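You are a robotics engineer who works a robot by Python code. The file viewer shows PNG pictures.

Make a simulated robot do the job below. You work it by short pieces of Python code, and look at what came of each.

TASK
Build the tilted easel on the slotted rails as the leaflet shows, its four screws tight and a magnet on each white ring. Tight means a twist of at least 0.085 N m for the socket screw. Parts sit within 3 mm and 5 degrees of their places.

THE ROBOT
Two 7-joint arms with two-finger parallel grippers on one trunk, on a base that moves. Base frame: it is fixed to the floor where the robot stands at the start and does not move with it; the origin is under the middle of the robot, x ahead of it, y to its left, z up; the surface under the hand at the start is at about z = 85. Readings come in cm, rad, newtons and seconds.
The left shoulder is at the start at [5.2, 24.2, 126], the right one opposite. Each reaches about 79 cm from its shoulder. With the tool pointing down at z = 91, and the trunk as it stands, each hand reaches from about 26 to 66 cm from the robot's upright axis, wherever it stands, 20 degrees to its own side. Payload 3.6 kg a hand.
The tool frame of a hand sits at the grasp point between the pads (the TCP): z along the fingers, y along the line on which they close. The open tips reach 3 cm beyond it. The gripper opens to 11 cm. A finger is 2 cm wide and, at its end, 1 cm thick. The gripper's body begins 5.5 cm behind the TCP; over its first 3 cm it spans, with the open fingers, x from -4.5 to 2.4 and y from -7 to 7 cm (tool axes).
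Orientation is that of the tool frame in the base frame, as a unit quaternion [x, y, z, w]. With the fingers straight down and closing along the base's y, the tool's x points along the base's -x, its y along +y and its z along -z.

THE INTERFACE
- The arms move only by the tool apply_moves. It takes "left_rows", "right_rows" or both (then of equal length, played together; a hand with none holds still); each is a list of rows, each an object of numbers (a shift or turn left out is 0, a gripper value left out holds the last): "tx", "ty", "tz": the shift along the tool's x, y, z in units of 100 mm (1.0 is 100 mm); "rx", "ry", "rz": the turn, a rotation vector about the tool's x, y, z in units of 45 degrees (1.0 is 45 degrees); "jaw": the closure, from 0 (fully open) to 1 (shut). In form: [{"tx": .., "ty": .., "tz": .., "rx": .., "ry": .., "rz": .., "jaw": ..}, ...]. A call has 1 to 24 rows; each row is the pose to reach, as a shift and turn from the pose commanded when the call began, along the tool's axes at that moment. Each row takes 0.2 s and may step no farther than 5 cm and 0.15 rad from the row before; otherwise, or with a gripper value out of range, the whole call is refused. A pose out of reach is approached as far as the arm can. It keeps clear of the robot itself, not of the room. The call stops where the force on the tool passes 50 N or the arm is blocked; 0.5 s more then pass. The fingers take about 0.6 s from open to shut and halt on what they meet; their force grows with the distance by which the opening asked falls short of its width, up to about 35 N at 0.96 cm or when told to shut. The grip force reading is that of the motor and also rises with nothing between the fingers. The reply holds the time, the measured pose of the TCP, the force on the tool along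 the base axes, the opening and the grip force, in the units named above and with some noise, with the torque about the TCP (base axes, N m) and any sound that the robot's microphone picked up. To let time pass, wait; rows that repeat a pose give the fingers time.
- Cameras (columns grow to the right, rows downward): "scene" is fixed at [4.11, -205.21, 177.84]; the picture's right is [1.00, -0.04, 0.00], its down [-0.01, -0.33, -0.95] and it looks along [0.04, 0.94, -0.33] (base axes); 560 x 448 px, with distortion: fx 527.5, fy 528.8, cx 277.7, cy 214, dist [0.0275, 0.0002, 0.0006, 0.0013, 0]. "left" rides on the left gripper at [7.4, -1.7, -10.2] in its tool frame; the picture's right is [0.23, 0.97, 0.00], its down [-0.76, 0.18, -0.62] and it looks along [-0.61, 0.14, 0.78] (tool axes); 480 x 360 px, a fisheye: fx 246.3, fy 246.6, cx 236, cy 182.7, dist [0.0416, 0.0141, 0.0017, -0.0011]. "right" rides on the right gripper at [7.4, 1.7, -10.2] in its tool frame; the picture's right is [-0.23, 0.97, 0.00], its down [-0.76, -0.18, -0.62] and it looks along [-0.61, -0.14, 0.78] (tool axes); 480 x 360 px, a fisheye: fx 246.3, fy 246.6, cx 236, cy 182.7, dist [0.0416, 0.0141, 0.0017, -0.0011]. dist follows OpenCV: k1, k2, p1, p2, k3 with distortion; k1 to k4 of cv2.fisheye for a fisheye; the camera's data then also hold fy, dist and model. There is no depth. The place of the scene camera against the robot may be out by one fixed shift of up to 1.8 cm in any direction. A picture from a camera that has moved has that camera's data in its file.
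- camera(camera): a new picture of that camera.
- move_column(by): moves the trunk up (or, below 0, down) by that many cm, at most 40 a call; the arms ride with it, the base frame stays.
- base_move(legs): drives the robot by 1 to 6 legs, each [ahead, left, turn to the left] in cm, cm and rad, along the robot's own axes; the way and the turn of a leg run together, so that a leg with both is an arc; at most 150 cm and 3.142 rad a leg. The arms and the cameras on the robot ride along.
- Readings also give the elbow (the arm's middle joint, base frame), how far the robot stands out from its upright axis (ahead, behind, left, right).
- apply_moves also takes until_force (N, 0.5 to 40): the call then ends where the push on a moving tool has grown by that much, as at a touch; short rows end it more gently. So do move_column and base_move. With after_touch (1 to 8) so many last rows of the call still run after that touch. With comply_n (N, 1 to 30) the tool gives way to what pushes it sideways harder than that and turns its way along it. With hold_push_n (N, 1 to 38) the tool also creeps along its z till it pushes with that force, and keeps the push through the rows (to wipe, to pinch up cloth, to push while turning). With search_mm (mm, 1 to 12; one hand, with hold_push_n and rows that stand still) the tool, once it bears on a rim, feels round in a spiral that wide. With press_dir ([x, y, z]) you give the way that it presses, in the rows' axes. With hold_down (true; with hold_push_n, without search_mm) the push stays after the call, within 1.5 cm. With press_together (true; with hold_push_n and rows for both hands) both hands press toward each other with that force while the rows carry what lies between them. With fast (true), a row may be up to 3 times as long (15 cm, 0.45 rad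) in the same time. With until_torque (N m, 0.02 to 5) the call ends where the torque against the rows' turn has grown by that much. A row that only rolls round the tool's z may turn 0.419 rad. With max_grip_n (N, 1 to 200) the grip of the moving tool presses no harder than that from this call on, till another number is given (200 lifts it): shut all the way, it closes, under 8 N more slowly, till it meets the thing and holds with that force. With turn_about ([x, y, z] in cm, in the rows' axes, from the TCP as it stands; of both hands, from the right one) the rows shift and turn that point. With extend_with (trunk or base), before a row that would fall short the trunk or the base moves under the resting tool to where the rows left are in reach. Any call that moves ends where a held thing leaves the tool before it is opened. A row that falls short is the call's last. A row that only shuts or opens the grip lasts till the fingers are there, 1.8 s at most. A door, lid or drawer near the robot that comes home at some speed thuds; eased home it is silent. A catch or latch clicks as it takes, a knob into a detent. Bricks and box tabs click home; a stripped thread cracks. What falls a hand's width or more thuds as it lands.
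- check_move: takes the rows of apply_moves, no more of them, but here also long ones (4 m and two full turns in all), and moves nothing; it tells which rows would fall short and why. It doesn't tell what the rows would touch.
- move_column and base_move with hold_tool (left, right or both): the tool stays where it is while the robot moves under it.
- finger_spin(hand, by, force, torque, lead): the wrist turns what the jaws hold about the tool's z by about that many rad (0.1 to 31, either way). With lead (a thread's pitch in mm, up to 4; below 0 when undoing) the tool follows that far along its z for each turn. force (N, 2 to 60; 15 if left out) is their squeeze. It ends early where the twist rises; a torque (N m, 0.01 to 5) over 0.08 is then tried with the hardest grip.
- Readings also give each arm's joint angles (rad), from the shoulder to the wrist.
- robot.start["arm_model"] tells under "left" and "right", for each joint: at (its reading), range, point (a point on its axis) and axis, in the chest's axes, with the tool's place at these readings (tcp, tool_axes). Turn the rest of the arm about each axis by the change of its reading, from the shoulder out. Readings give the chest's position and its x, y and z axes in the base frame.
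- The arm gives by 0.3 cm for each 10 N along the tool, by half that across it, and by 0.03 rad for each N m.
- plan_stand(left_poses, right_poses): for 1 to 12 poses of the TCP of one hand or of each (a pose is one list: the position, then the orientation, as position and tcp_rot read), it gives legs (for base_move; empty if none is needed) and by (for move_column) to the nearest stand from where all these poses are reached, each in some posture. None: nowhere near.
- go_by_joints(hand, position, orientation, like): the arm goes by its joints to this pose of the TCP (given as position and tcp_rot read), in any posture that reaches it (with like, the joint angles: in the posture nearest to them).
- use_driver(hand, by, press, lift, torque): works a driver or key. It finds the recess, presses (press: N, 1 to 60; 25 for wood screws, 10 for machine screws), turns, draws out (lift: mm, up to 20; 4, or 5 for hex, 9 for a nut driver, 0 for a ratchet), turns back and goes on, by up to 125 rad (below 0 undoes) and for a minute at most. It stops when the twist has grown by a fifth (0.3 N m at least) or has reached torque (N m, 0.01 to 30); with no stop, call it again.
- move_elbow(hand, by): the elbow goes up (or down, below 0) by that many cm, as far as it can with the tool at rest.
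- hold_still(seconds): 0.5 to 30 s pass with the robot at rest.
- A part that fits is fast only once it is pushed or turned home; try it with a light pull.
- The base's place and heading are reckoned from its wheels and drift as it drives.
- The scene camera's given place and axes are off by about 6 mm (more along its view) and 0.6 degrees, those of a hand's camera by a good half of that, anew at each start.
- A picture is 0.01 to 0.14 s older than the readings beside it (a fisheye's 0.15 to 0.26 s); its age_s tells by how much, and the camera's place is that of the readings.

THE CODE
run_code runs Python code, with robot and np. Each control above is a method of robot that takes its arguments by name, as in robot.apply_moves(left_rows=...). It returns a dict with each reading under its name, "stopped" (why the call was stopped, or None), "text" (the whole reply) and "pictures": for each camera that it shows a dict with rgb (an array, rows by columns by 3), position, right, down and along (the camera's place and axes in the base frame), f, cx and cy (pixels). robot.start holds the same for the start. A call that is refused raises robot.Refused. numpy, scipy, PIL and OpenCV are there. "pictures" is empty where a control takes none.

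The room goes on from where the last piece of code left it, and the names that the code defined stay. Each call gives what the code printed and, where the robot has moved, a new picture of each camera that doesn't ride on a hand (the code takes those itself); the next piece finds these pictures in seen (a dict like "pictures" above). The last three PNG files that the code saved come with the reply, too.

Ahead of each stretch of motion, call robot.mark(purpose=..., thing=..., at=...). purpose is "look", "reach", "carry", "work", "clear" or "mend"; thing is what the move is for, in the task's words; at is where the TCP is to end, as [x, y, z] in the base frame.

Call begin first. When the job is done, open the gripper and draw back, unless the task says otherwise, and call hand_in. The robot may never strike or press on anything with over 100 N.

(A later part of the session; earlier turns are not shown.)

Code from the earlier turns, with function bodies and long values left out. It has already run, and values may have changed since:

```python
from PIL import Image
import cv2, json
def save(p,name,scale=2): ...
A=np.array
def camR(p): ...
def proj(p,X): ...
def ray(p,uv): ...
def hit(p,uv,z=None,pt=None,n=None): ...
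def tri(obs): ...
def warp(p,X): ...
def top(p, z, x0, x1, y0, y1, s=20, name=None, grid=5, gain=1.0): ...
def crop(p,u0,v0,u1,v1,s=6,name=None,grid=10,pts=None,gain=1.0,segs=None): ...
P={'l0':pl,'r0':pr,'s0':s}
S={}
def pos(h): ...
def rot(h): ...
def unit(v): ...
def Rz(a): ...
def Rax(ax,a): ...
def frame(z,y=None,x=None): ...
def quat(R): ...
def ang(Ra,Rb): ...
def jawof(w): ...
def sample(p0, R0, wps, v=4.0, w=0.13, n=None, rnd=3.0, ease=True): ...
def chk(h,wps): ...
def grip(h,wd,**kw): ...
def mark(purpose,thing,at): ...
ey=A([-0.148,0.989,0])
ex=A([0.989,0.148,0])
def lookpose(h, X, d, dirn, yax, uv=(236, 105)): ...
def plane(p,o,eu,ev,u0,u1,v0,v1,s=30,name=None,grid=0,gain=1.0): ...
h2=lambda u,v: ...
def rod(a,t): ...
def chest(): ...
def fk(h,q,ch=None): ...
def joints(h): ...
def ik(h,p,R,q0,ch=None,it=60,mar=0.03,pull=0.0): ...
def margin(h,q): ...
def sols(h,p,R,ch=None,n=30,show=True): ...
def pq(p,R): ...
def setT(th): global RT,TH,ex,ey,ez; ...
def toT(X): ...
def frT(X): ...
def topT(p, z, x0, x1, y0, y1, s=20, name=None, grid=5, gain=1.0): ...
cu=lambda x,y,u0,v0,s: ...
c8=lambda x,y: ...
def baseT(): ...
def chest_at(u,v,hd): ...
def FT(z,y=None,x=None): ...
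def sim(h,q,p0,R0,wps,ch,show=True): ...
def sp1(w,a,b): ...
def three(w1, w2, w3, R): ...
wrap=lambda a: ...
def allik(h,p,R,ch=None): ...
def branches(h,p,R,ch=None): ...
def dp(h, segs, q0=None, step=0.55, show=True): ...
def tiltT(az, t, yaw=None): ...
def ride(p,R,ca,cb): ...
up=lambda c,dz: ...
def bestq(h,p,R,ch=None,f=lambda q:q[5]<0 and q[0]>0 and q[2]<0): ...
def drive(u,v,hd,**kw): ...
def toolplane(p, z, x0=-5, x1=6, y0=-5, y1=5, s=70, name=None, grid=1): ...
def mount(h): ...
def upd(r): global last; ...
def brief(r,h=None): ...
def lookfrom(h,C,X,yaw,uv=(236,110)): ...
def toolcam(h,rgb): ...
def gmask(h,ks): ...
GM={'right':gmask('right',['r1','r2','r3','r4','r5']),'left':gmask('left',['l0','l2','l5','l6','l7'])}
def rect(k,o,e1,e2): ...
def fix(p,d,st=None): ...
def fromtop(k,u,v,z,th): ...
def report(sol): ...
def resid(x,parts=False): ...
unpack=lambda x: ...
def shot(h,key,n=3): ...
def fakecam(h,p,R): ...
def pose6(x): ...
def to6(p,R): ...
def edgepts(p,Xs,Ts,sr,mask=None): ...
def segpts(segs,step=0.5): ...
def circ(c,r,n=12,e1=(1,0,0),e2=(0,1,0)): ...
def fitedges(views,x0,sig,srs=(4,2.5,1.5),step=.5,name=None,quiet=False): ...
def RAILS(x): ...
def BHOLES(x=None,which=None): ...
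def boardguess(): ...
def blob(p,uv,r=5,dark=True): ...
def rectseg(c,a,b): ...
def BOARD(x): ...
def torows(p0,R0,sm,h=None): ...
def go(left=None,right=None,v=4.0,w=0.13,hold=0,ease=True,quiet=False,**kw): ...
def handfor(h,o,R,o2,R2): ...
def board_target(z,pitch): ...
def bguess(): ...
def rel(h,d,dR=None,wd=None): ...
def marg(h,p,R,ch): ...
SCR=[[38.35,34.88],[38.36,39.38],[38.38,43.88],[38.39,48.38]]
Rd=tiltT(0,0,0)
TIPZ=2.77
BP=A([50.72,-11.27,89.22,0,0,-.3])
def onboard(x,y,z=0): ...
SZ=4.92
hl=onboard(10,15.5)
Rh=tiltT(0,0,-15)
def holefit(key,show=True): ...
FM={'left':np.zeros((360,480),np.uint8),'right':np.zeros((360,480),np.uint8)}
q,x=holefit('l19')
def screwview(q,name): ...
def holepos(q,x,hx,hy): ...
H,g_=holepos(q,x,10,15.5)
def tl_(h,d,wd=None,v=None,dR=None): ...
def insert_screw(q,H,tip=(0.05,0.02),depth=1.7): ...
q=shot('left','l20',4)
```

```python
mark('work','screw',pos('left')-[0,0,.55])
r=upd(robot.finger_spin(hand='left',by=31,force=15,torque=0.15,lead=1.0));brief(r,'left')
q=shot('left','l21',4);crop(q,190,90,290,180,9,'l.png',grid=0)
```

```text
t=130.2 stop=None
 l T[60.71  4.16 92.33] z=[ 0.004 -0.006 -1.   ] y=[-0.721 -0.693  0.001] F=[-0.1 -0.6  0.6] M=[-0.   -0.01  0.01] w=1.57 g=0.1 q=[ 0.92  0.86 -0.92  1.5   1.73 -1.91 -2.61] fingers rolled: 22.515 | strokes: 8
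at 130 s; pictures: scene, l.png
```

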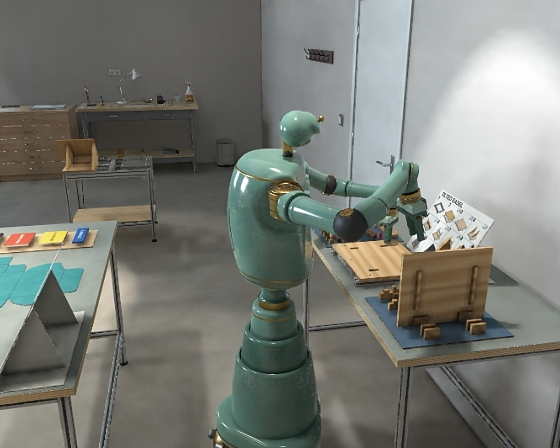

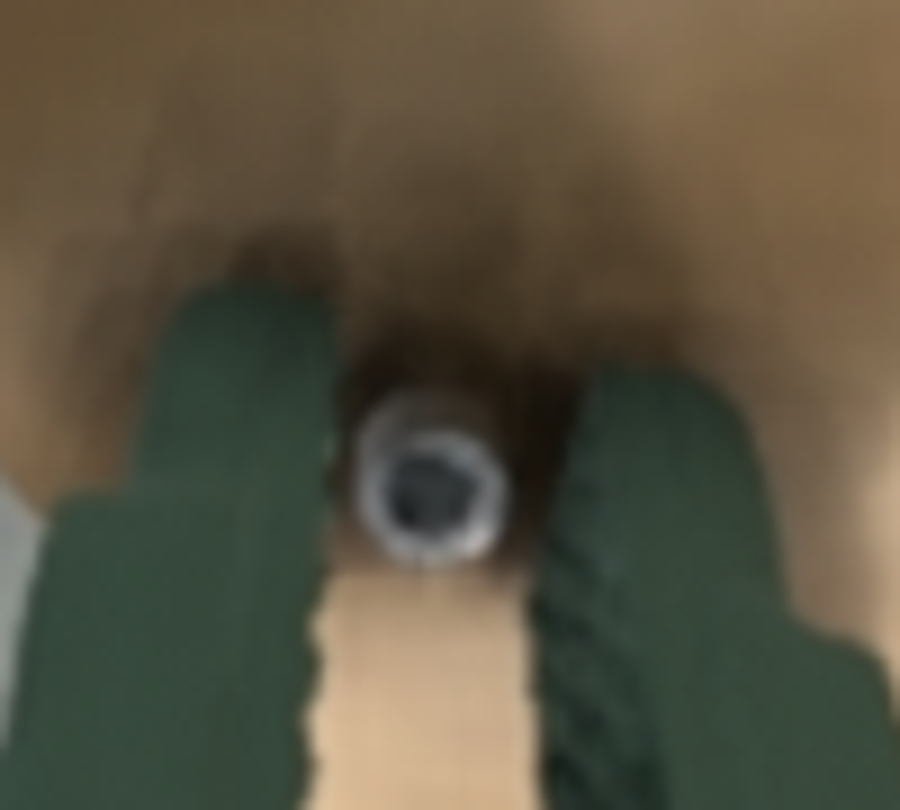

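```python
def headheight(key,hx,hy,name='l.png'):
    q=P[key];x=fitedges([(q,BOARD,GM['left']|FM['left'])],np.r_[BP,2,.76],[.4,.4,.3,.2,.2,.4,.01,.01],srs=(5,3,1.5),name='s.png')
    o,R=pose6(x);c=o+R@A([hx,hy,0])
    ims=[plane(q,c+[0,0,z],q['tR'][:,1],q['tR'][:,0],-1,1,-1,1,150,grid=.5) for z in(.6,.8,1.0,1.2)]
    W=Image.new('RGB',(1200,300))
    for i,a in enumerate(ims): W.paste(a,(300*i,0))
    W.save(name);return x
headheight('l21',10,15.5);print(last['text'][-300:])
```

```text
fit [ 50.62 -11.24  89.25   0.     0.    -0.39   2.     0.76] sd [0.05 0.04 0.12 0.2  0.2  0.2  0.01 0.01] n 21 med 0.09
.38, 127.52]
trunk travel left (down, up): [-37.6, 38.7]
robot x, y, heading: [7.0, -17.5, -0.076]
stands out: [59.1, 31.0, 54.0, 56.6]
chest position: [10.31, -17.33, 126.25]
chest axes: [[0.9932, -0.0752, -0.0887], [0.0754, 0.9971, 0.0], [0.0884, -0.0067, 0.9961]]
fingers rolled: 22.515
strokes: 8
at 130 s; pictures: s.png, l.png
```

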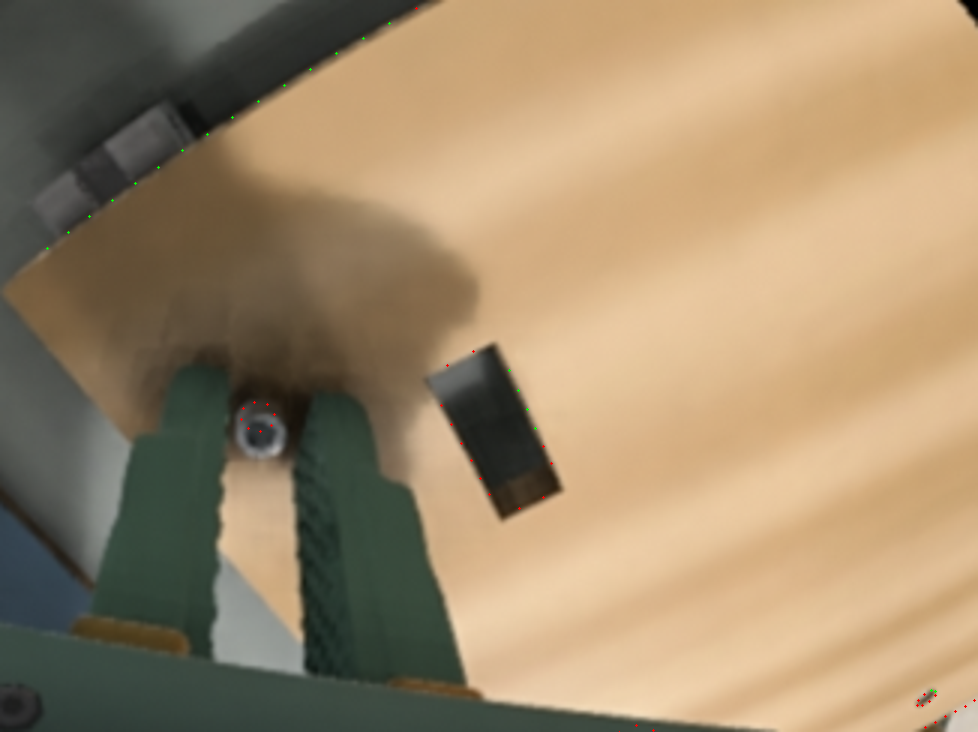

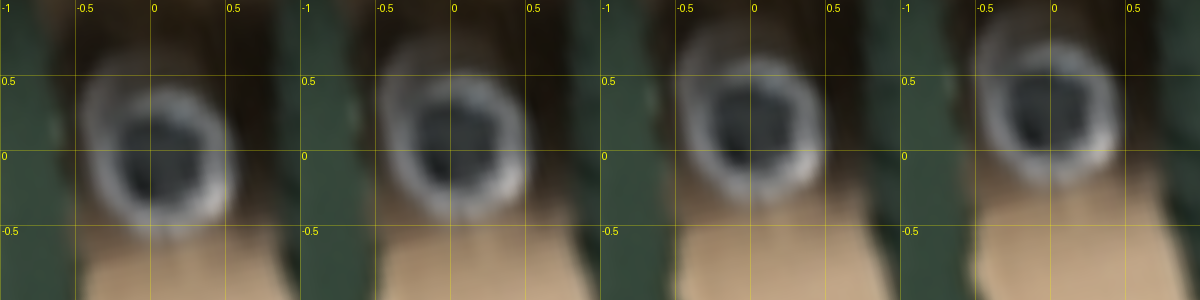

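```python
def gm(p,dil=7):
    r=p['rgb'].astype(int);g=((r[...,1]-r[...,0]>np.maximum(6,0.16*r[...,1]))&(r[...,1]>=r[...,2]-2)).astype(np.uint8)
    g=cv2.morphologyEx(g,cv2.MORPH_OPEN,np.ones((3,3),np.uint8));body=np.zeros_like(g)
    pts=A([[0,215],[58,186],[240,219],[413,240],[479,330],[479,359],[0,359]]) if p['hand']=='left' else A([[0,330],[72,251],[240,234],[398,206],[479,230],[479,359],[0,359]])
    cv2.fillPoly(body,[pts.astype(np.int32)],1)
    return cv2.dilate(g|body,np.ones((dil,dil),np.uint8))
r=upd(robot.finger_spin(hand='left',by=20,force=15,torque=0.15,lead=1.0));brief(r,'left')
q=shot('left','l22',4);crop(q,190,90,290,180,9,'r.png',grid=0)
```

```text
t=160.9 stop=it turns too hard, or the strokes slip, at about 0.12 N m
 l T[60.68  4.27 92.29] z=[-0.002 -0.01  -1.   ] y=[ 0.184 -0.983  0.009] F=[ 1.1 -0.3 -0.4] M=[-0.    0.03 -0.02] w=1.64 g=0.0 q=[ 0.96  0.88 -0.98  1.49  1.75 -1.87 -1.63] fingers rolled: 1.623 | strokes: 4 | stopped: it turns too hard, or the strokes slip, at about 0.12 N m
at 161 s; pictures: scene, r.png
```

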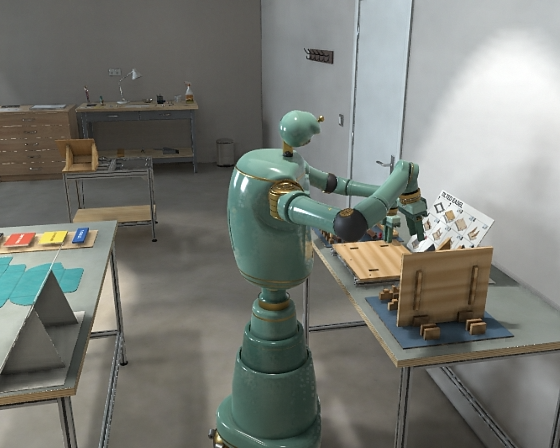

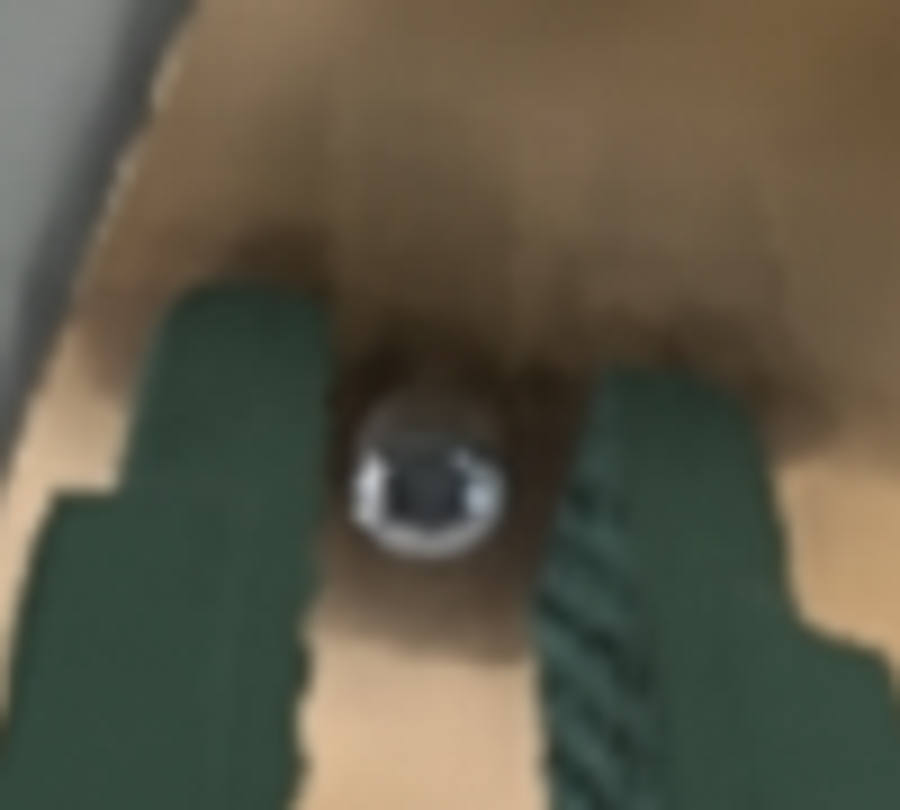

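```python
mark('work','screw',pos('left'))
rows=[dict(jaw=1.0)]+[dict(rz=a/45,jaw=1.0) for a in(4,8,12,16,20)]+[dict(rz=20/45,jaw=1.0)]*6
r=upd(robot.apply_moves(left_rows=rows,max_grip_n=200));brief(r,'left');print([l for l in r['text'].split('\n') if 'left' in l])
q=shot('left','l23',4);crop(q,190,90,290,180,9,'r.png',grid=0)
```

```text
t=163.7 stop=None
 l T[60.7   4.3  92.29] z=[-0.    -0.009 -1.   ] y=[-0.163 -0.987  0.009] F=[1.  0.3 0.8] M=[ 0.02 -0.06  0.03] w=0.88 g=34.9 q=[ 0.94  0.87 -0.96  1.5   1.74 -1.88 -1.97] 
['left_position: [59.04, 14.29, 92.27]', 'left_tcp_rot: [1.0, 0.004, 0.001, 0.005]', 'left_wrist_force: [0.9, 0.5, 0.8]', 'left_mean force: [1.34, 0.01, 1.83]', 'left_torque: [0.03, -0.06, 0.03]', 'left_grip_width: 0.88', 'left_grasp_force: 34.9', 'left_joint angles: [0.942, 0.874, -0.96, 1.496, 1.744, -1.883, -1.97]', 'left_elbow: [33.4, 27.74, 113.19]', "left joints allow a turn about the tool's z of: [1.047, -5.061]", 'trunk travel left (down, up): [-37.6, 38.7]']
at 164 s; pictures: scene, r.png
```

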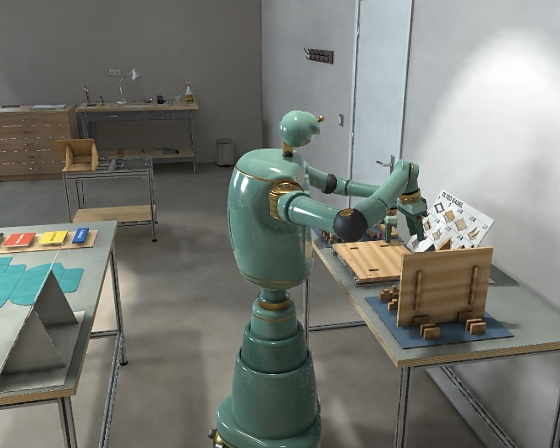

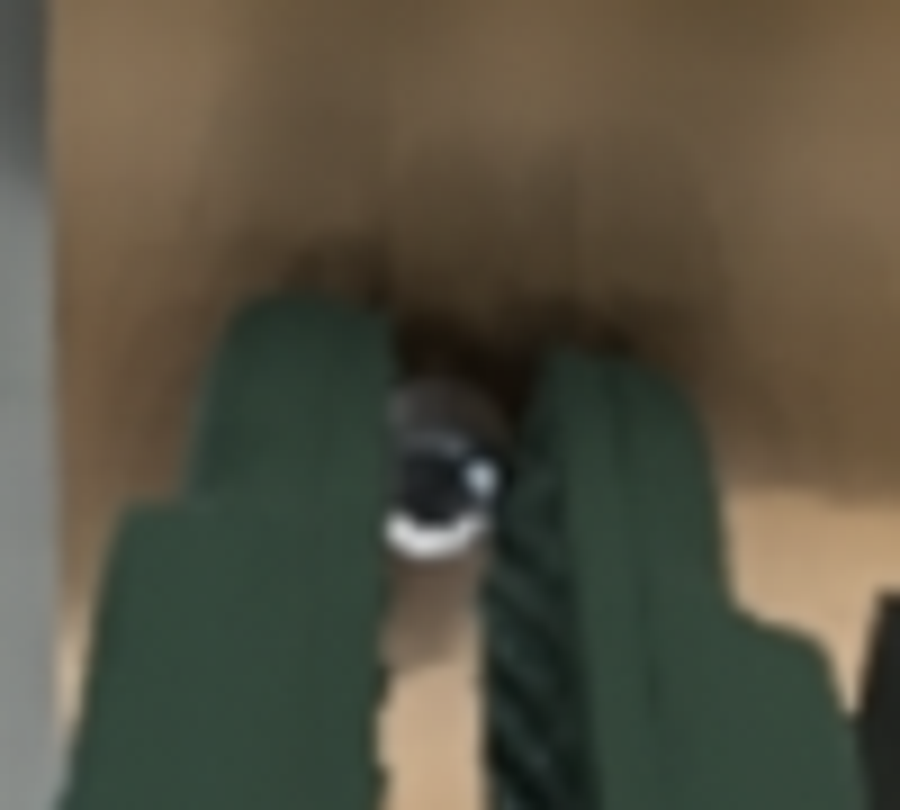

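```python
rows=[dict(rz=a/45) for a in np.arange(5,51,5.)]
r=upd(robot.apply_moves(left_rows=rows,until_torque=0.11));brief(r,'left')
q=shot('left','l24',4)
ims=[]
for k in['l21','l22','l23','l24']:
    q=P[k];c=q['tp']+q['tR']@A([0,0,2.32]);ims.append(plane(q,c,-ey,ex,-.8,.8,-.8,.8,200,gain=1.8))
W=Image.new('RGB',(1280,320))
for i,a in enumerate(ims): W.paste(a,(320*i,0))
W.save('l.png')
```

```text
t=167.0 stop=None
 l T[60.86  4.21 92.29] z=[-0.    -0.013 -1.   ] y=[-0.86  -0.51   0.007] F=[-1.5 -2.4 -0.4] M=[-0.09  0.05  0.04] w=0.87 g=34.9 q=[ 0.92  0.86 -0.91  1.49  1.74 -1.91 -2.84]
at 167 s; pictures: scene, l.png
```

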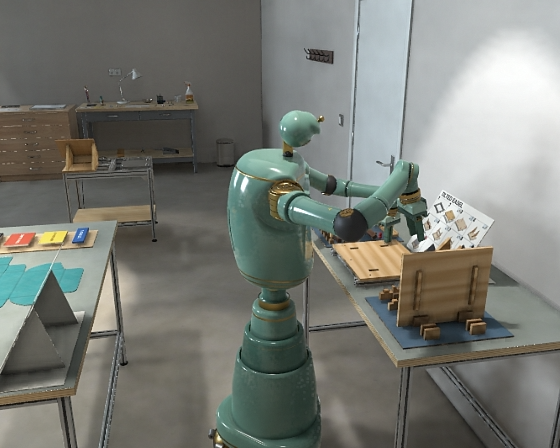

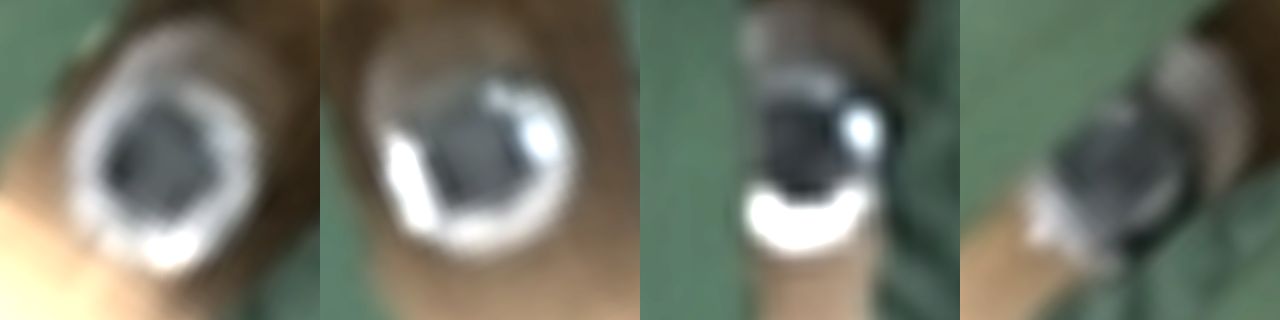

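```python
def yawof(h): y=toT(rot(h)[:,1]);return np.degrees(np.arctan2(-y[0],y[1]))
def unwound(h,q7_target_yaw=None): pass
def to_screw(i,ccw):
    p0=pos('left');y0=yawof('left');t=frT(SCR[i]+[87.95-.45+TIPZ])
    mark('clear','screw',p0+[0,0,3])
    go(left=[(p0,None,2.4),(p0+[0,0,3],None,2.4)],v=1.5,ease=False,quiet=True)
    mark('reach','screw',t)
    a=p0+[0,0,3];b=t+[0,0,7.5];wp=[]
    for f in(1/3,2/3,1):
        p=a+(b-a)*f;p[2]=max(p[2],97.5);wp.append((p,tiltT(0,0,y0+ccw*f)))
    go(left=wp+[(t+[0,0,3],Rd,None,3)],w=.27,fast=True,quiet=True)
    q=shot('left','ls%d'%i,4);brief(last,'left')
    return q
def headpos(q,guess,z=87.95):
    # ring template on the head's top
    s_=40;im=A(plane(q,[guess[0],guess[1],z],-ey,ex,-1.2,1.2,-1.2,1.2,s_)).astype(float);return im
y0=yawof('left');print(y0)
q=to_screw(1,360-y0)
topT(q,87.95,37,40,37.8,45.5,150,'l.png',grid=.5)
```

```text
120.664255925671
t=172.0 stop=None
 l T[38.35 39.26 93.2 ] z=[ 0.003  0.001 -1.   ] y=[-0.001  1.     0.001] F=[ 0.3 -0.1 -0.8] M=[-0.   -0.01 -0.02] w=2.37 g=0.1 q=[ 0.55  1.92 -1.36  1.68  2.14 -0.82  0.09]
at 172 s; pictures: scene, l.png
```

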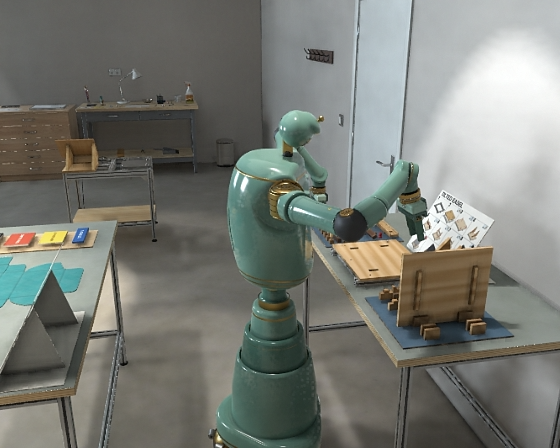

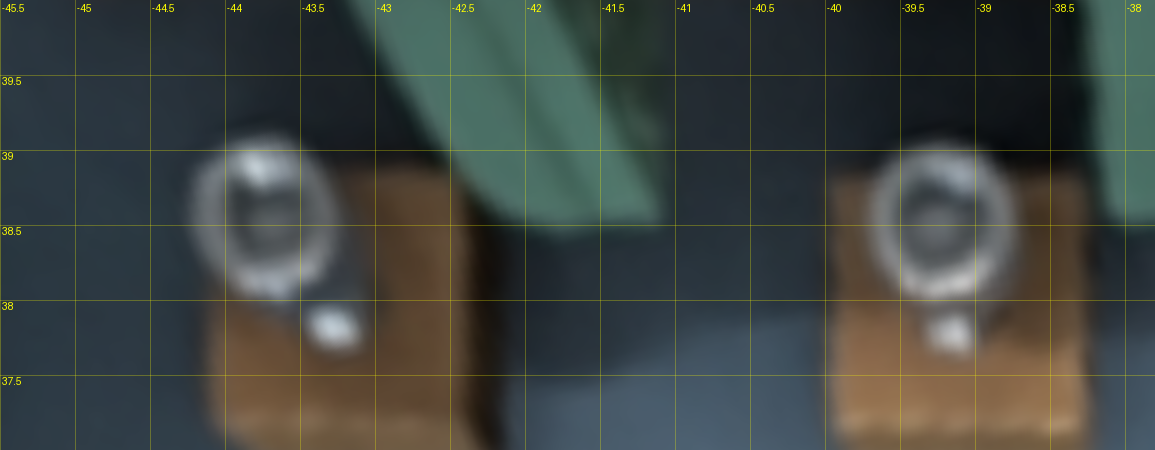

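```python
def holefit(key,show=True):
    q=shot('left',key,5)
    x=fitedges([(q,BOARD,gm(q))],np.r_[BP,2,.76],[.4,.4,.15,.2,.2,.4,.01,.01],srs=(5,3,1.5),name='s.png' if show else None)
    return q,x
def take_screw(uv,hole,yaw,key):
    t=frT(list(uv)+[87.95-.5+TIPZ]);mark('reach','screw',t)
    go(left=[(t+[0,0,1.2],Rd),(t,Rd)],v=1.2,ease=False,quiet=True)
    grip('left',0,max_grip_n=20)
    hl=onboard(*hole);mark('carry','screw',hl+[0,0,SZ-1.4]);p0=pos('left');e=hl+[0,0,SZ+1.5]
    m=p0+(e-p0)*.55;m[2]=98.5
    go(left=[(p0+[0,0,2],None,None,1.5),(p0+[0,0,7.8]+(e-p0)*[.06,.06,0],None),(m,tiltT(0,0,yaw*.6)),(e,tiltT(0,0,yaw))])
    q,x=holefit(key);screwview(q,'l.png')
    H,g_=holepos(q,x,*hole);print(toT(H),toT(g_),'in tool',q['tR'].T@(H-q['tp']))
    return q,H
q,H=take_screw((38.54,39.22),(10,-15.5),-25,'l25')
```

```text
t=174.0 stop=None
 l T[38.41 39.24 90.11] z=[ 0.    -0.001 -1.   ] y=[ 0.001  1.    -0.001] F=[-0.2 -0.7 -0.2] M=[-0.02 -0.01  0.01] w=0.88 g=23.0 q=[ 0.53  1.85 -1.39  1.63  2.1  -0.76  0.09] 
t=178.9 stop=None
 l T[ 60.49 -26.92  95.78] z=[-0.003  0.003 -1.   ] y=[0.421 0.907 0.001] F=[-0.4 -0.   0.3] M=[-0.   -0.01  0.03] w=0.87 g=22.9 q=[ 1.19  0.02 -0.98  0.92  1.56 -2.08  1.23] 
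  err left [-0.15 -0.1   0.14] 0.3 deg
fit [ 50.56 -11.3   89.17  -0.05   0.04  -0.22   2.     0.76] sd [0.04 0.03 0.07 0.17 0.19 0.14 0.01 0.01] n 73 med 0.09
[ 60.519 -26.819  89.176] [ 60.498 -26.837  89.176] in tool [-0.015  0.097  6.605]
at 179 s; pictures: scene, s.png, l.png
```

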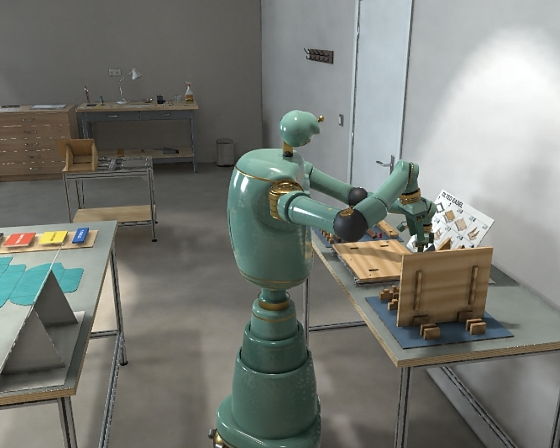

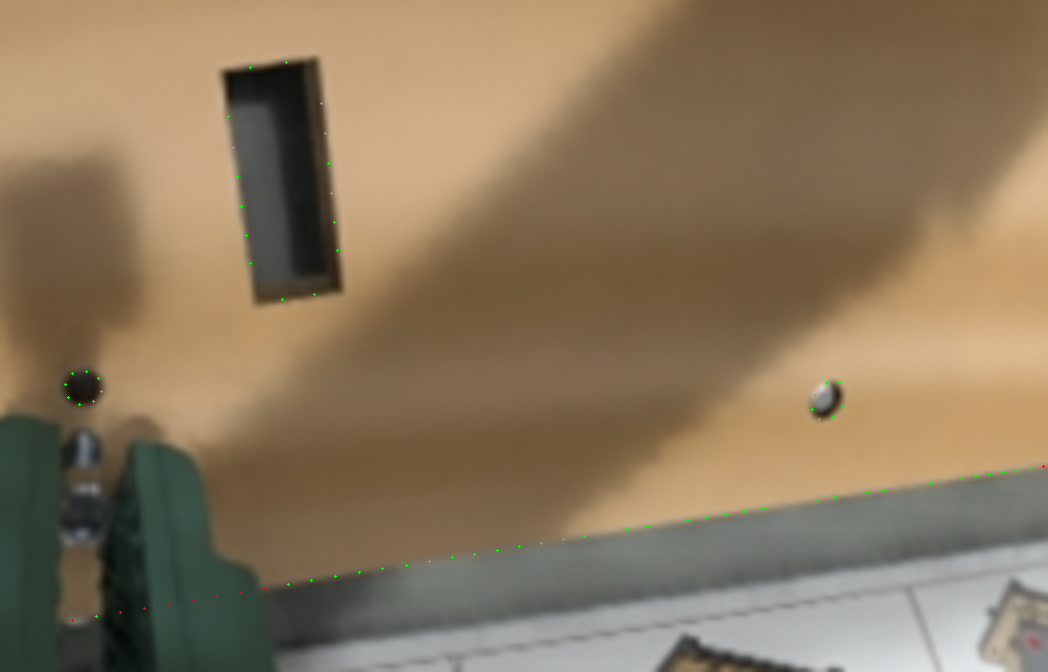

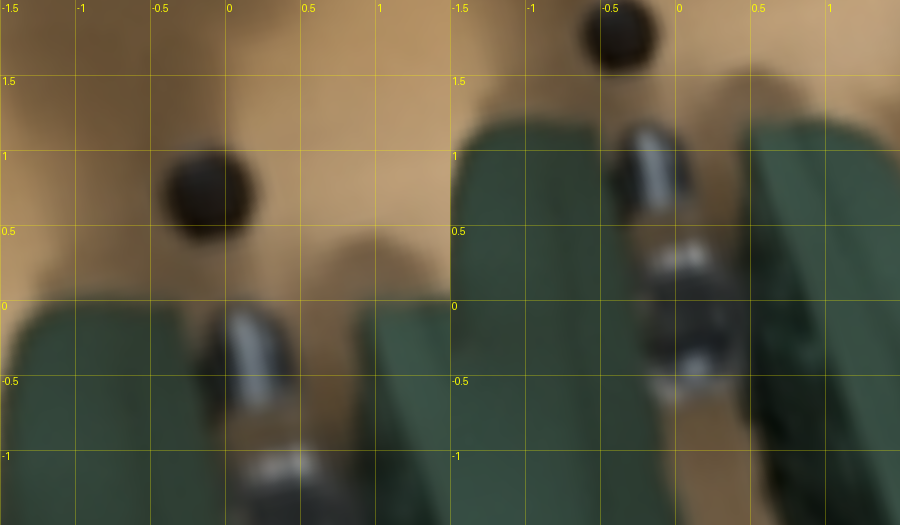

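```python
insert_screw(q,H,tip=(-.17,.07),depth=1.85)
q=shot('left','l26',4);toolplane(q,2.2,-1.5,2,-1.5,1.5,200,'l.png',grid=.5)
x=fitedges([(q,BOARD,gm(q))],np.r_[BP,2,.76],[.4,.4,.15,.2,.2,.4,.01,.01],srs=(5,3,1.5));o,R=pose6(x);print(q['tR'].T@(o+R@A([10,-15.5,0])-q['tp']))
```

```text
t=182.0 stop=stopped in row 12 (left hand): the force on the tool changed by as much as was asked; the commanded pose now lies on the row's line, as far along as the tool got
 l T[ 60.62 -26.91  92.34] z=[-0.002 -0.005 -1.   ] y=[ 0.42   0.907 -0.005] F=[ 1.8 -2.3 -2.2] M=[-0.07 -0.03 -0.01] w=0.87 g=23.0 q=[ 1.15  0.01 -0.99  0.87  1.47 -1.97  1.14] stopped in row 12 (left hand): the force on the tool changed by as much as was asked; the commanded pose now lies on the row's line, as far along as the tool got
  err left [ 0.27 -0.09  0.09] 0.5 deg
tip below the board top by 1.76
fit [ 50.82 -11.35  89.18  -0.05   0.06  -0.35   2.     0.76] sd [0.04 0.03 0.06 0.16 0.19 0.17 0.01 0.01] n 63 med 0.12
[-0.096  0.068  3.15 ]
at 182 s; pictures: scene, l.png
```

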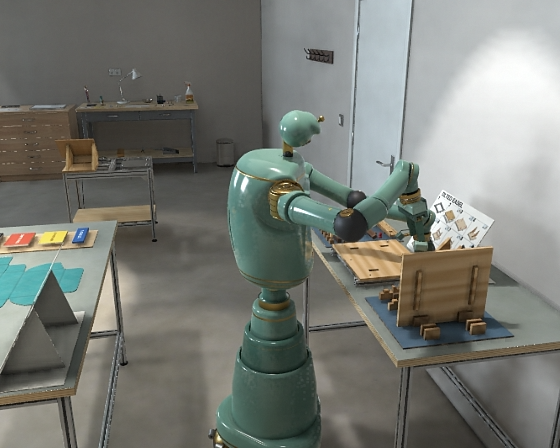

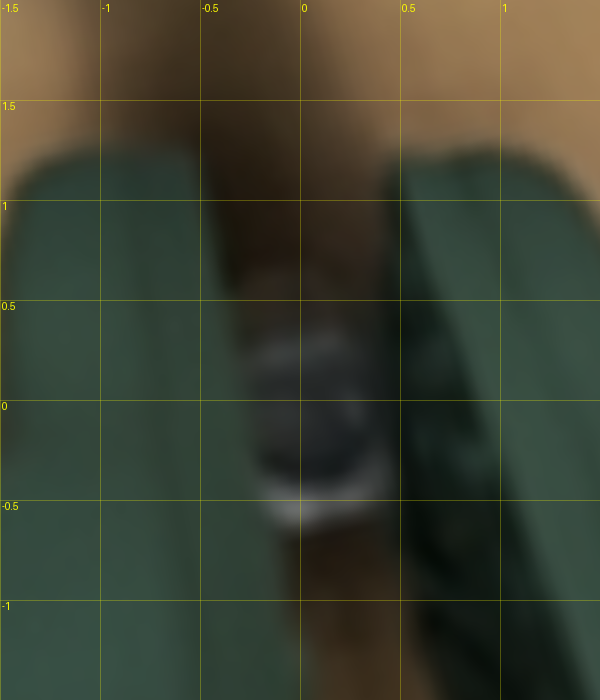

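```python
def spin(lead,calls=3):
    mark('work','screw',pos('left')-[0,0,.3])
    for i in range(calls):
        r=upd(robot.finger_spin(hand='left',by=31,force=15,torque=0.15,lead=lead));brief(r,'left')
        if r['stopped']: break
    return r
spin(0.5,2)
q=shot('left','l27',4)
def headheight(key,hx,hy,name='l.png'):
    q=P[key];x=fitedges([(q,BOARD,gm(q))],np.r_[BP,2,.76],[.4,.4,.15,.2,.2,.4,.01,.01],srs=(5,3,1.5))
    o,R=pose6(x);c=o+R@A([hx,hy,0]);print('hole in tool',q['tR'].T@(c-q['tp']))
    ims=[plane(q,c+[0,0,z],q['tR'][:,1],q['tR'][:,0],-1,1,-1,1,150,grid=.5,gain=1.4) for z in(.4,.6,.8,1.0)]
    W=Image.new('RGB',(1200,300))
    for i,a in enumerate(ims): W.paste(a,(300*i,0))
    W.save(name);return x
headheight('l27',10,-15.5)
```

```text
t=245.0 stop=None
 l T[ 60.65 -26.88  92.28] z=[-0.001 -0.006 -1.   ] y=[-0.829 -0.559  0.004] F=[-0.6 -0.1  0.3] M=[ 0.    0.02 -0.01] w=1.58 g=0.1 q=[ 1.08 -0.05 -0.8   0.86  1.31 -2.05 -2.57] fingers rolled: 22.515 | strokes: 8
t=311.7 stop=None
 l T[ 60.52 -26.81  92.26] z=[ 0.003  0.002 -1.   ] y=[-0.83  -0.558 -0.004] F=[ 1.  -0.1  0.5] M=[ 0.    0.01 -0.01] w=1.58 g=0.1 q=[ 1.03 -0.1  -0.64  0.86  1.18 -2.12 -2.6 ] fingers rolled: 18.85 | strokes: 7
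fit [ 50.55 -11.17  89.24   0.     0.    -0.3    2.     0.76] sd [0.04 0.07 0.09 0.19 0.2  0.17 0.01 0.01] n 38 med 0.11
hole in tool [-0.094  0.003  3.023]
at 312 s; pictures: scene, l.png
```

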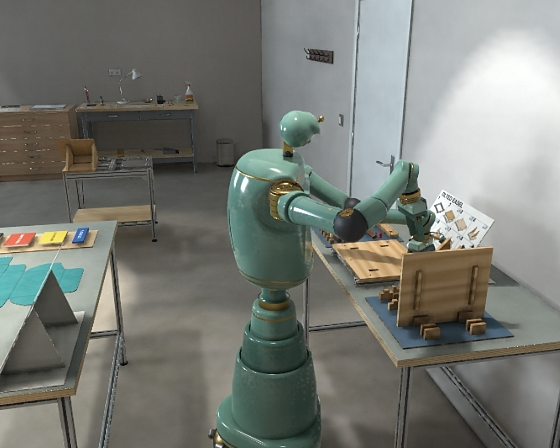

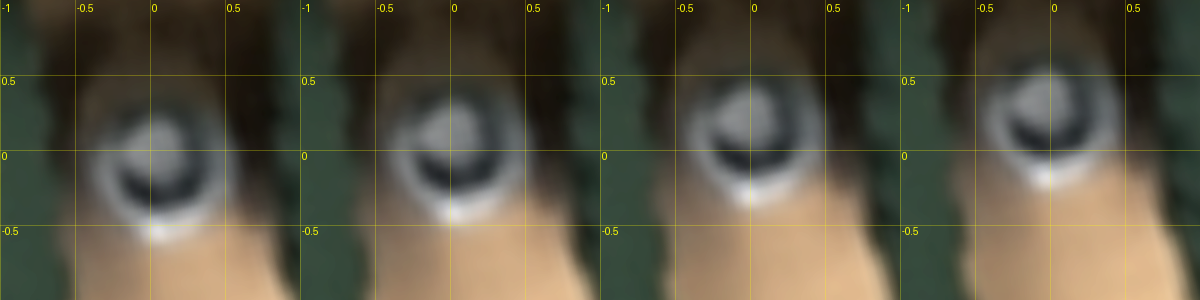

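```python
SCR=[[38.5,34.75],[38.52,39.25],[38.53,43.76],[38.54,48.27]]
y0=yawof('left');print(y0)
q=to_screw(2,360-y0)
topT(q,87.95,37,40,42.3,50,150,'l.png',grid=.5)
```

```text
123.8846211567712
t=317.5 stop=None
 l T[38.38 43.81 93.05] z=[-0.004 -0.004 -1.   ] y=[ 0.004  1.    -0.004] F=[ 0.  -0.5  0. ] M=[ 0.01 -0.    0.  ] w=2.41 g=0.1 q=[-0.64  0.93  0.92  1.48  1.75 -1.96  0.31]
at 318 s; pictures: scene, l.png
```

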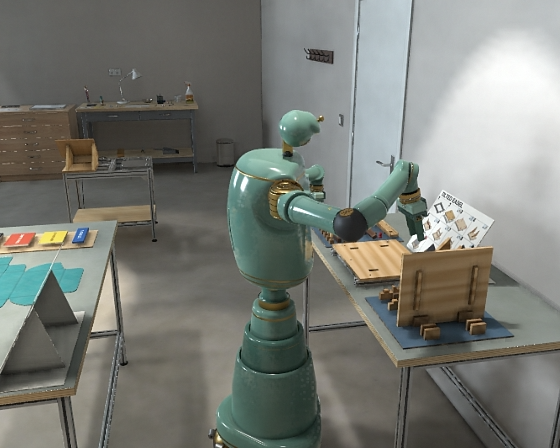

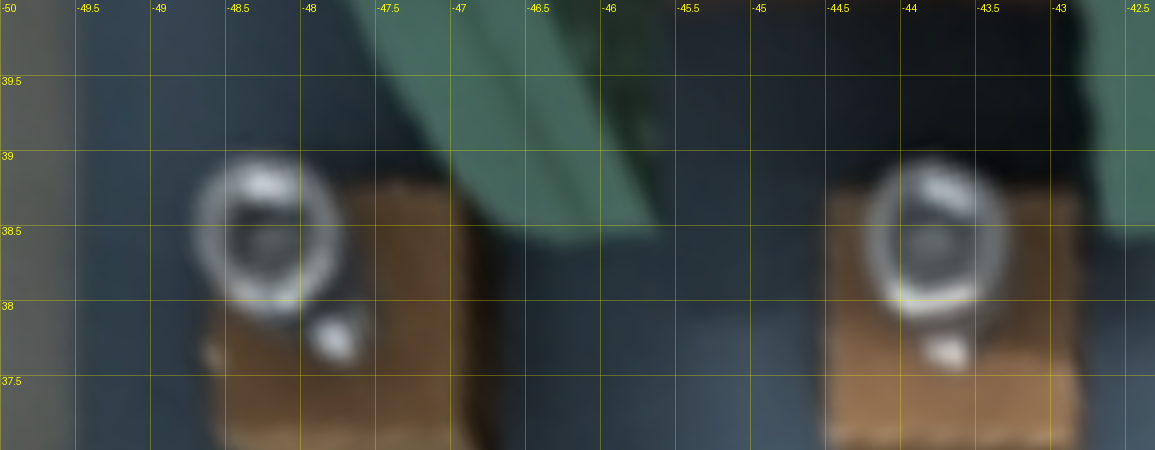

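```python
print(toT(S['left_elbow']))
e=onboard(-10,-15.5)+[0,0,SZ+1.5]
c=chk('left',[(pos('left')+[0,0,5],None),(frT([42,5,98.5]),tiltT(0,0,-25)),(e,tiltT(0,0,-45))]);branches('left',e,tiltT(0,0,-45))
```

```text
[ 12.124  32.06  112.4  ]
left 10 rows: every row is in reach
    j6+1 n=1 [ 0.83  0.12 -1.03  1.8   2.74  2.72  2.69] m=0.12 elbow [ 37.  -0. 104.] ez range 104 104
    j6+1 n=9 [ 1.74  0.16 -2.03  1.8  -1.97  1.32 -2.42] m=0.54 elbow [ 46.  -1. 127.] ez range 113 138
    j6-1 n=12 [ 1.35  0.25 -1.6   1.8   1.85 -1.87  1.61] m=0.65 elbow [ 45.   2. 116.] ez range 104 138
at 318 s; pictures: scene
```

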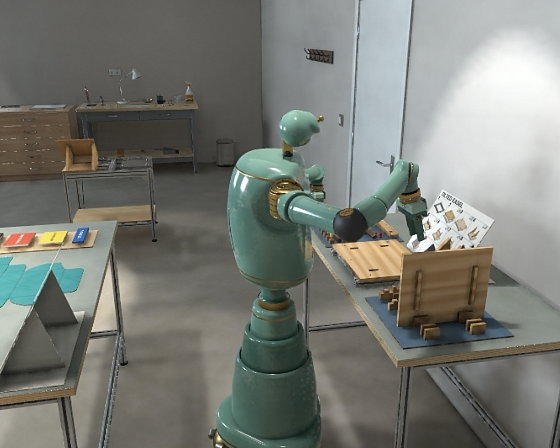

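```python
def take_screw(uv,hole,yaw,key):
    t=frT(list(uv)+[87.95-.42+TIPZ]);mark('reach','screw',t)
    go(left=[(t+[0,0,1.2],Rd),(t,Rd)],v=1.2,ease=False,quiet=True)
    grip('left',0,max_grip_n=20)
    hl=onboard(*hole);mark('carry','screw',hl+[0,0,SZ-1.4]);p0=pos('left');e=hl+[0,0,SZ+1.5]
    m=p0+(e-p0)*.62+ex*3;m[2]=98.5
    go(left=[(p0+[0,0,2],None,None,1.5),(p0+[0,0,8.3]+(e-p0)*[.04,.04,0]+ex*2,None),(m,tiltT(0,0,yaw*.6)),(e,tiltT(0,0,yaw))])
    q,x=holefit(key,False);screwview(q,'l.png')
    H,g_=holepos(q,x,*hole);print(toT(H),toT(g_),'in tool',q['tR'].T@(H-q['tp']))
    return q,H
q,H=take_screw((38.42,43.76),(-10,-15.5),-30,'l28');save(q,'r.png')
```

```text
t=319.5 stop=None
 l T[38.46 43.7  90.17] z=[ 0.007  0.    -1.   ] y=[-0.006  1.     0.   ] F=[ 1.4 -0.3  0. ] M=[-0.01  0.   -0.01] w=0.85 g=23.2 q=[-0.58  0.9   0.84  1.44  1.66 -1.88  0.26] 
t=324.9 stop=None
 l T[ 40.36 -26.57  95.59] z=[-0.006  0.004 -1.   ] y=[0.5   0.866 0.001] F=[ 1.  -0.2 -0.1] M=[ 0.02 -0.02 -0.01] w=0.85 g=23.5 q=[ 0.99  0.2  -1.21  1.82  1.87 -2.41  2.04] 
  err left [-0.28  0.15 -0.05] 0.4 deg
fit [ 50.71 -11.46  89.11  -0.12  -0.03  -0.27   2.     0.76] sd [0.02 0.02 0.04 0.16 0.14 0.1  0.01 0.01] n 99 med 0.21
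[ 40.683 -26.872  89.131] [ 40.638 -26.912  89.131] in tool [-0.482 -0.107  6.456]
at 325 s; pictures: scene, l.png, r.png
```

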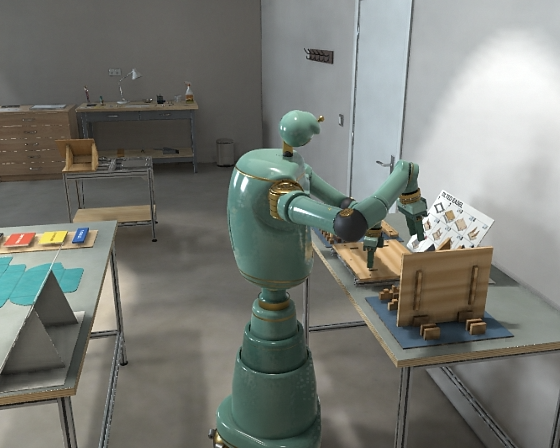

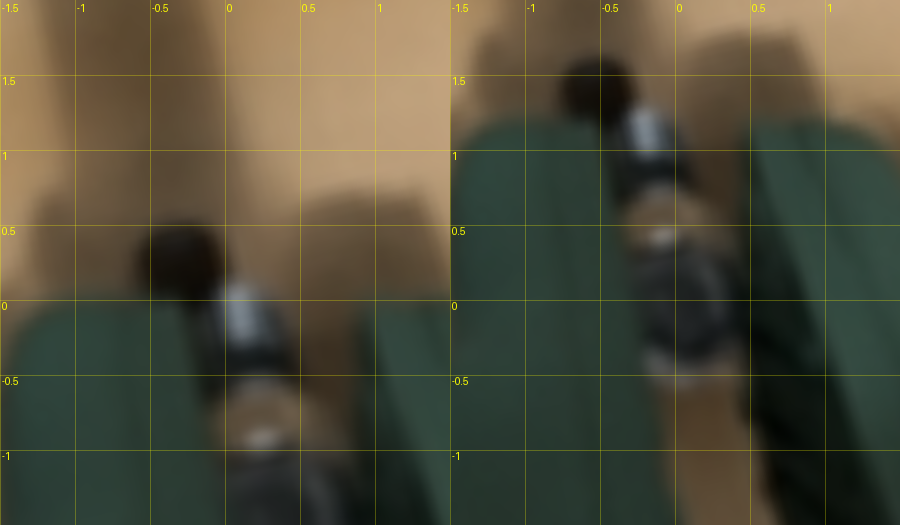

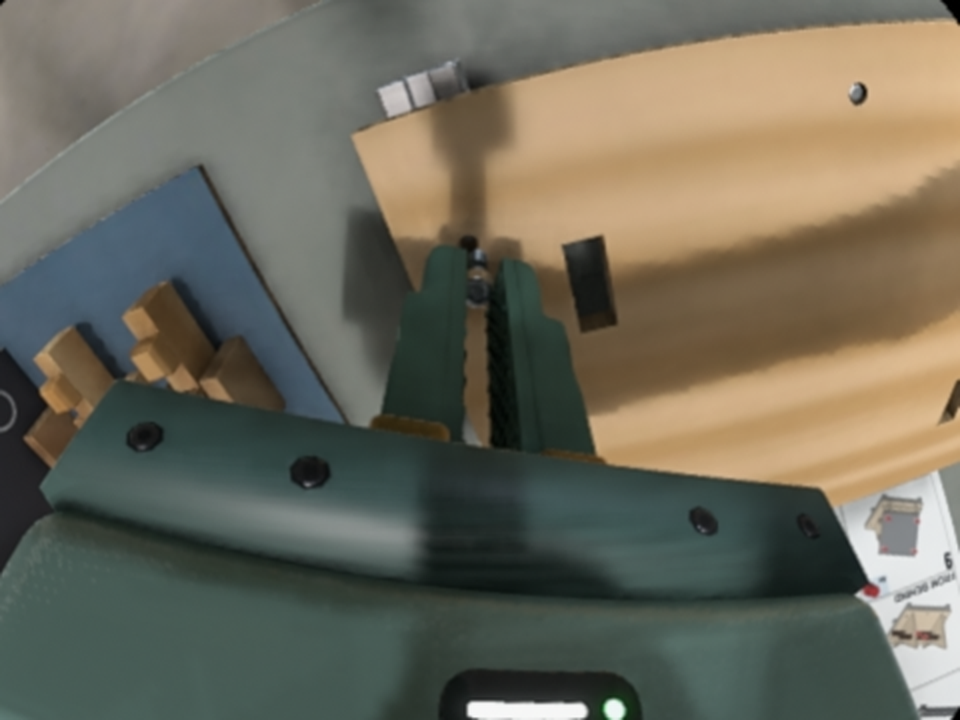

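```python
insert_screw(q,H,tip=(-.05,.05),depth=1.75)
q=shot('left','l29',4)
x=fitedges([(q,BOARD,gm(q))],np.r_[BP,2,.76],[.4,.4,.15,.2,.2,.4,.01,.01],srs=(5,3,1.5));o,R=pose6(x);d=q['tR'].T@(o+R@A([-10,-15.5,0])-q['tp']);print(d)
if d[2]<3.6 and np.hypot(*d[:2])<.2:
    mark('work','screw',pos('left')-[0,0,.3])
    r=upd(robot.finger_spin(hand='left',by=20,force=15,lead=1.0 if d[2]>3.3 else .6));brief(r,'left')
    shot('left','l30',4);headheight('l30',-10,-15.5)
```

```text
t=326.9 stop=stopped in row 8 (left hand): the force on the tool changed by as much as was asked; the commanded pose now lies on the row's line, as far along as the tool got
 l T[ 40.75 -27.09  93.89] z=[-0.006 -0.    -1.   ] y=[ 0.499  0.866 -0.003] F=[-0.1  0.1  1.8] M=[-0.01 -0.02 -0.01] w=0.85 g=23.3 q=[ 0.94  0.18 -1.19  1.76  1.79 -2.38  1.96] stopped in row 8 (left hand): the force on the tool changed by as much as was asked; the commanded pose now lies on the row's line, as far along as the tool got
  err left [ 0.11 -0.19  1.58] 0.3 deg
tip below the board top by 0.17
fit [ 50.76 -11.31  89.13  -0.1    0.06  -0.37   2.     0.76] sd [0.02 0.03 0.03 0.16 0.13 0.1  0.01 0.01] n 86 med 0.14
[0.221 0.268 4.721]
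at 327 s; pictures: scene
```

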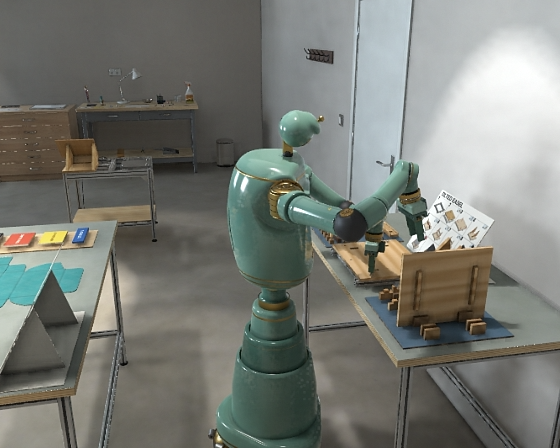

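```python
toolplane(q,4.72,-1.5,2,-1.5,1.5,200,'l.png',grid=.5)
mark('mend','screw',onboard(-10,-15.5)+[0,0,3.4])
go(left=[tl_('left',[0,0,-.25]),tl_('left',[.25,.2,-.25])],v=.3,ease=False)
def inhole(key,hole):
    q=shot('left',key,4)
    x=fitedges([(q,BOARD,gm(q))],np.r_[BP,2,.76],[.4,.4,.15,.2,.2,.4,.01,.01],srs=(5,3,1.5),quiet=True);o,R=pose6(x);d=q['tR'].T@(o+R@A([*hole,0])-q['tp']);print('hole in tool',d);return q,d
q,d=inhole('l30',(-10,-15.5));toolplane(q,d[2],-1.5,2,-1.5,1.5,200,'r.png',grid=.5)
```

```text
t=327.6 stop=None
 l T[ 40.68 -26.78  94.03] z=[-0.005  0.001 -1.   ] y=[ 0.499  0.867 -0.002] F=[0.3 0.4 0.5] M=[0.02 0.01 0.  ] w=0.85 g=22.8 q=[ 0.94  0.19 -1.2   1.78  1.8  -2.38  1.97] 
  err left [ 0.05  0.01 -0.11] 0.1 deg
hole in tool [0.105 0.125 4.886]
at 328 s; pictures: scene, l.png, r.png
```

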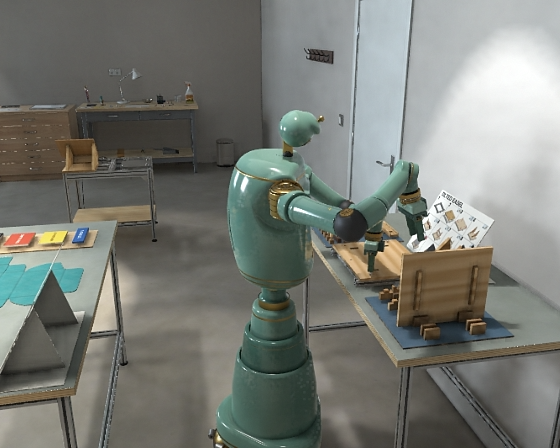

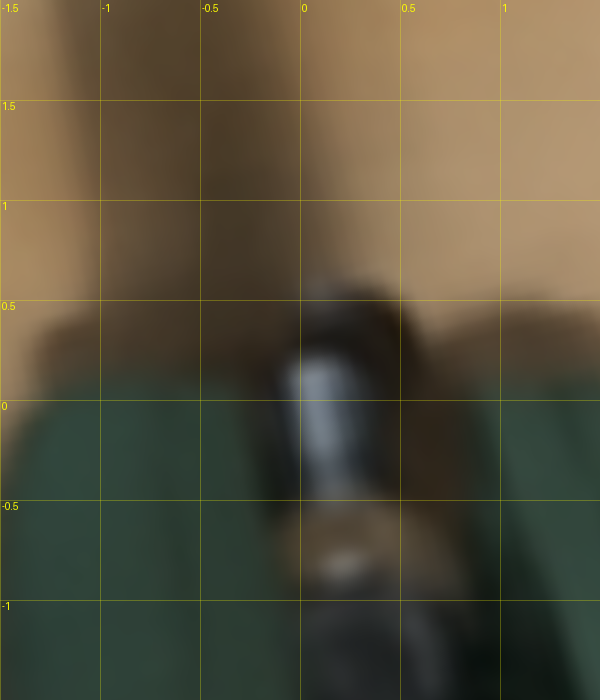

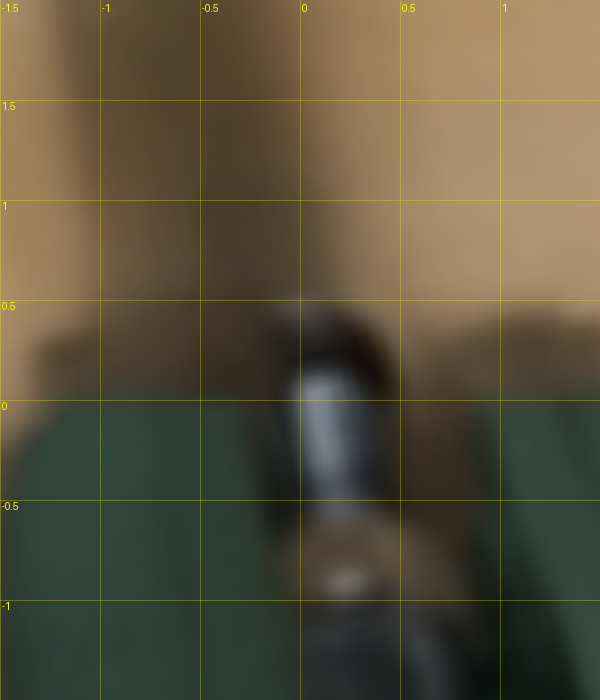

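```python
mark('carry','screw',onboard(-10,-15.5)+[0,0,3.4])
go(left=[tl_('left',[.14,.06,0],v=.2),tl_('left',[.14,.06,1.7],v=.25)],ease=False,until_force=3)
q,d=inhole('l31',(-10,-15.5))
def run_down(hole,key):
    mark('work','screw',pos('left')-[0,0,.3])
    r=upd(robot.finger_spin(hand='left',by=20,force=15,lead=1.0 if d[2]>3.3 else .6));brief(r,'left')
    shot('left',key,4);headheight(key,*hole)
if d[2]<3.6 and np.hypot(*d[:2])<.2: run_down((-10,-15.5),'l32')
```

```text
t=330.0 stop=stopped in row 8 (left hand): the force on the tool changed by as much as was asked; the commanded pose now lies on the row's line, as far along as the tool got
 l T[ 40.5  -26.75  92.5 ] z=[-0.009  0.001 -1.   ] y=[ 0.498  0.867 -0.003] F=[-0.7 -2.2 -1.5] M=[-0.08 -0.01 -0.01] w=0.84 g=23.3 q=[ 0.9   0.19 -1.2   1.77  1.73 -2.35  1.92] stopped in row 8 (left hand): the force on the tool changed by as much as was asked; the commanded pose now lies on the row's line, as far along as the tool got
  err left [-0.08 -0.09  0.17] 0.2 deg
hole in tool [-0.208  0.092  3.32 ]
at 330 s; pictures: scene
```

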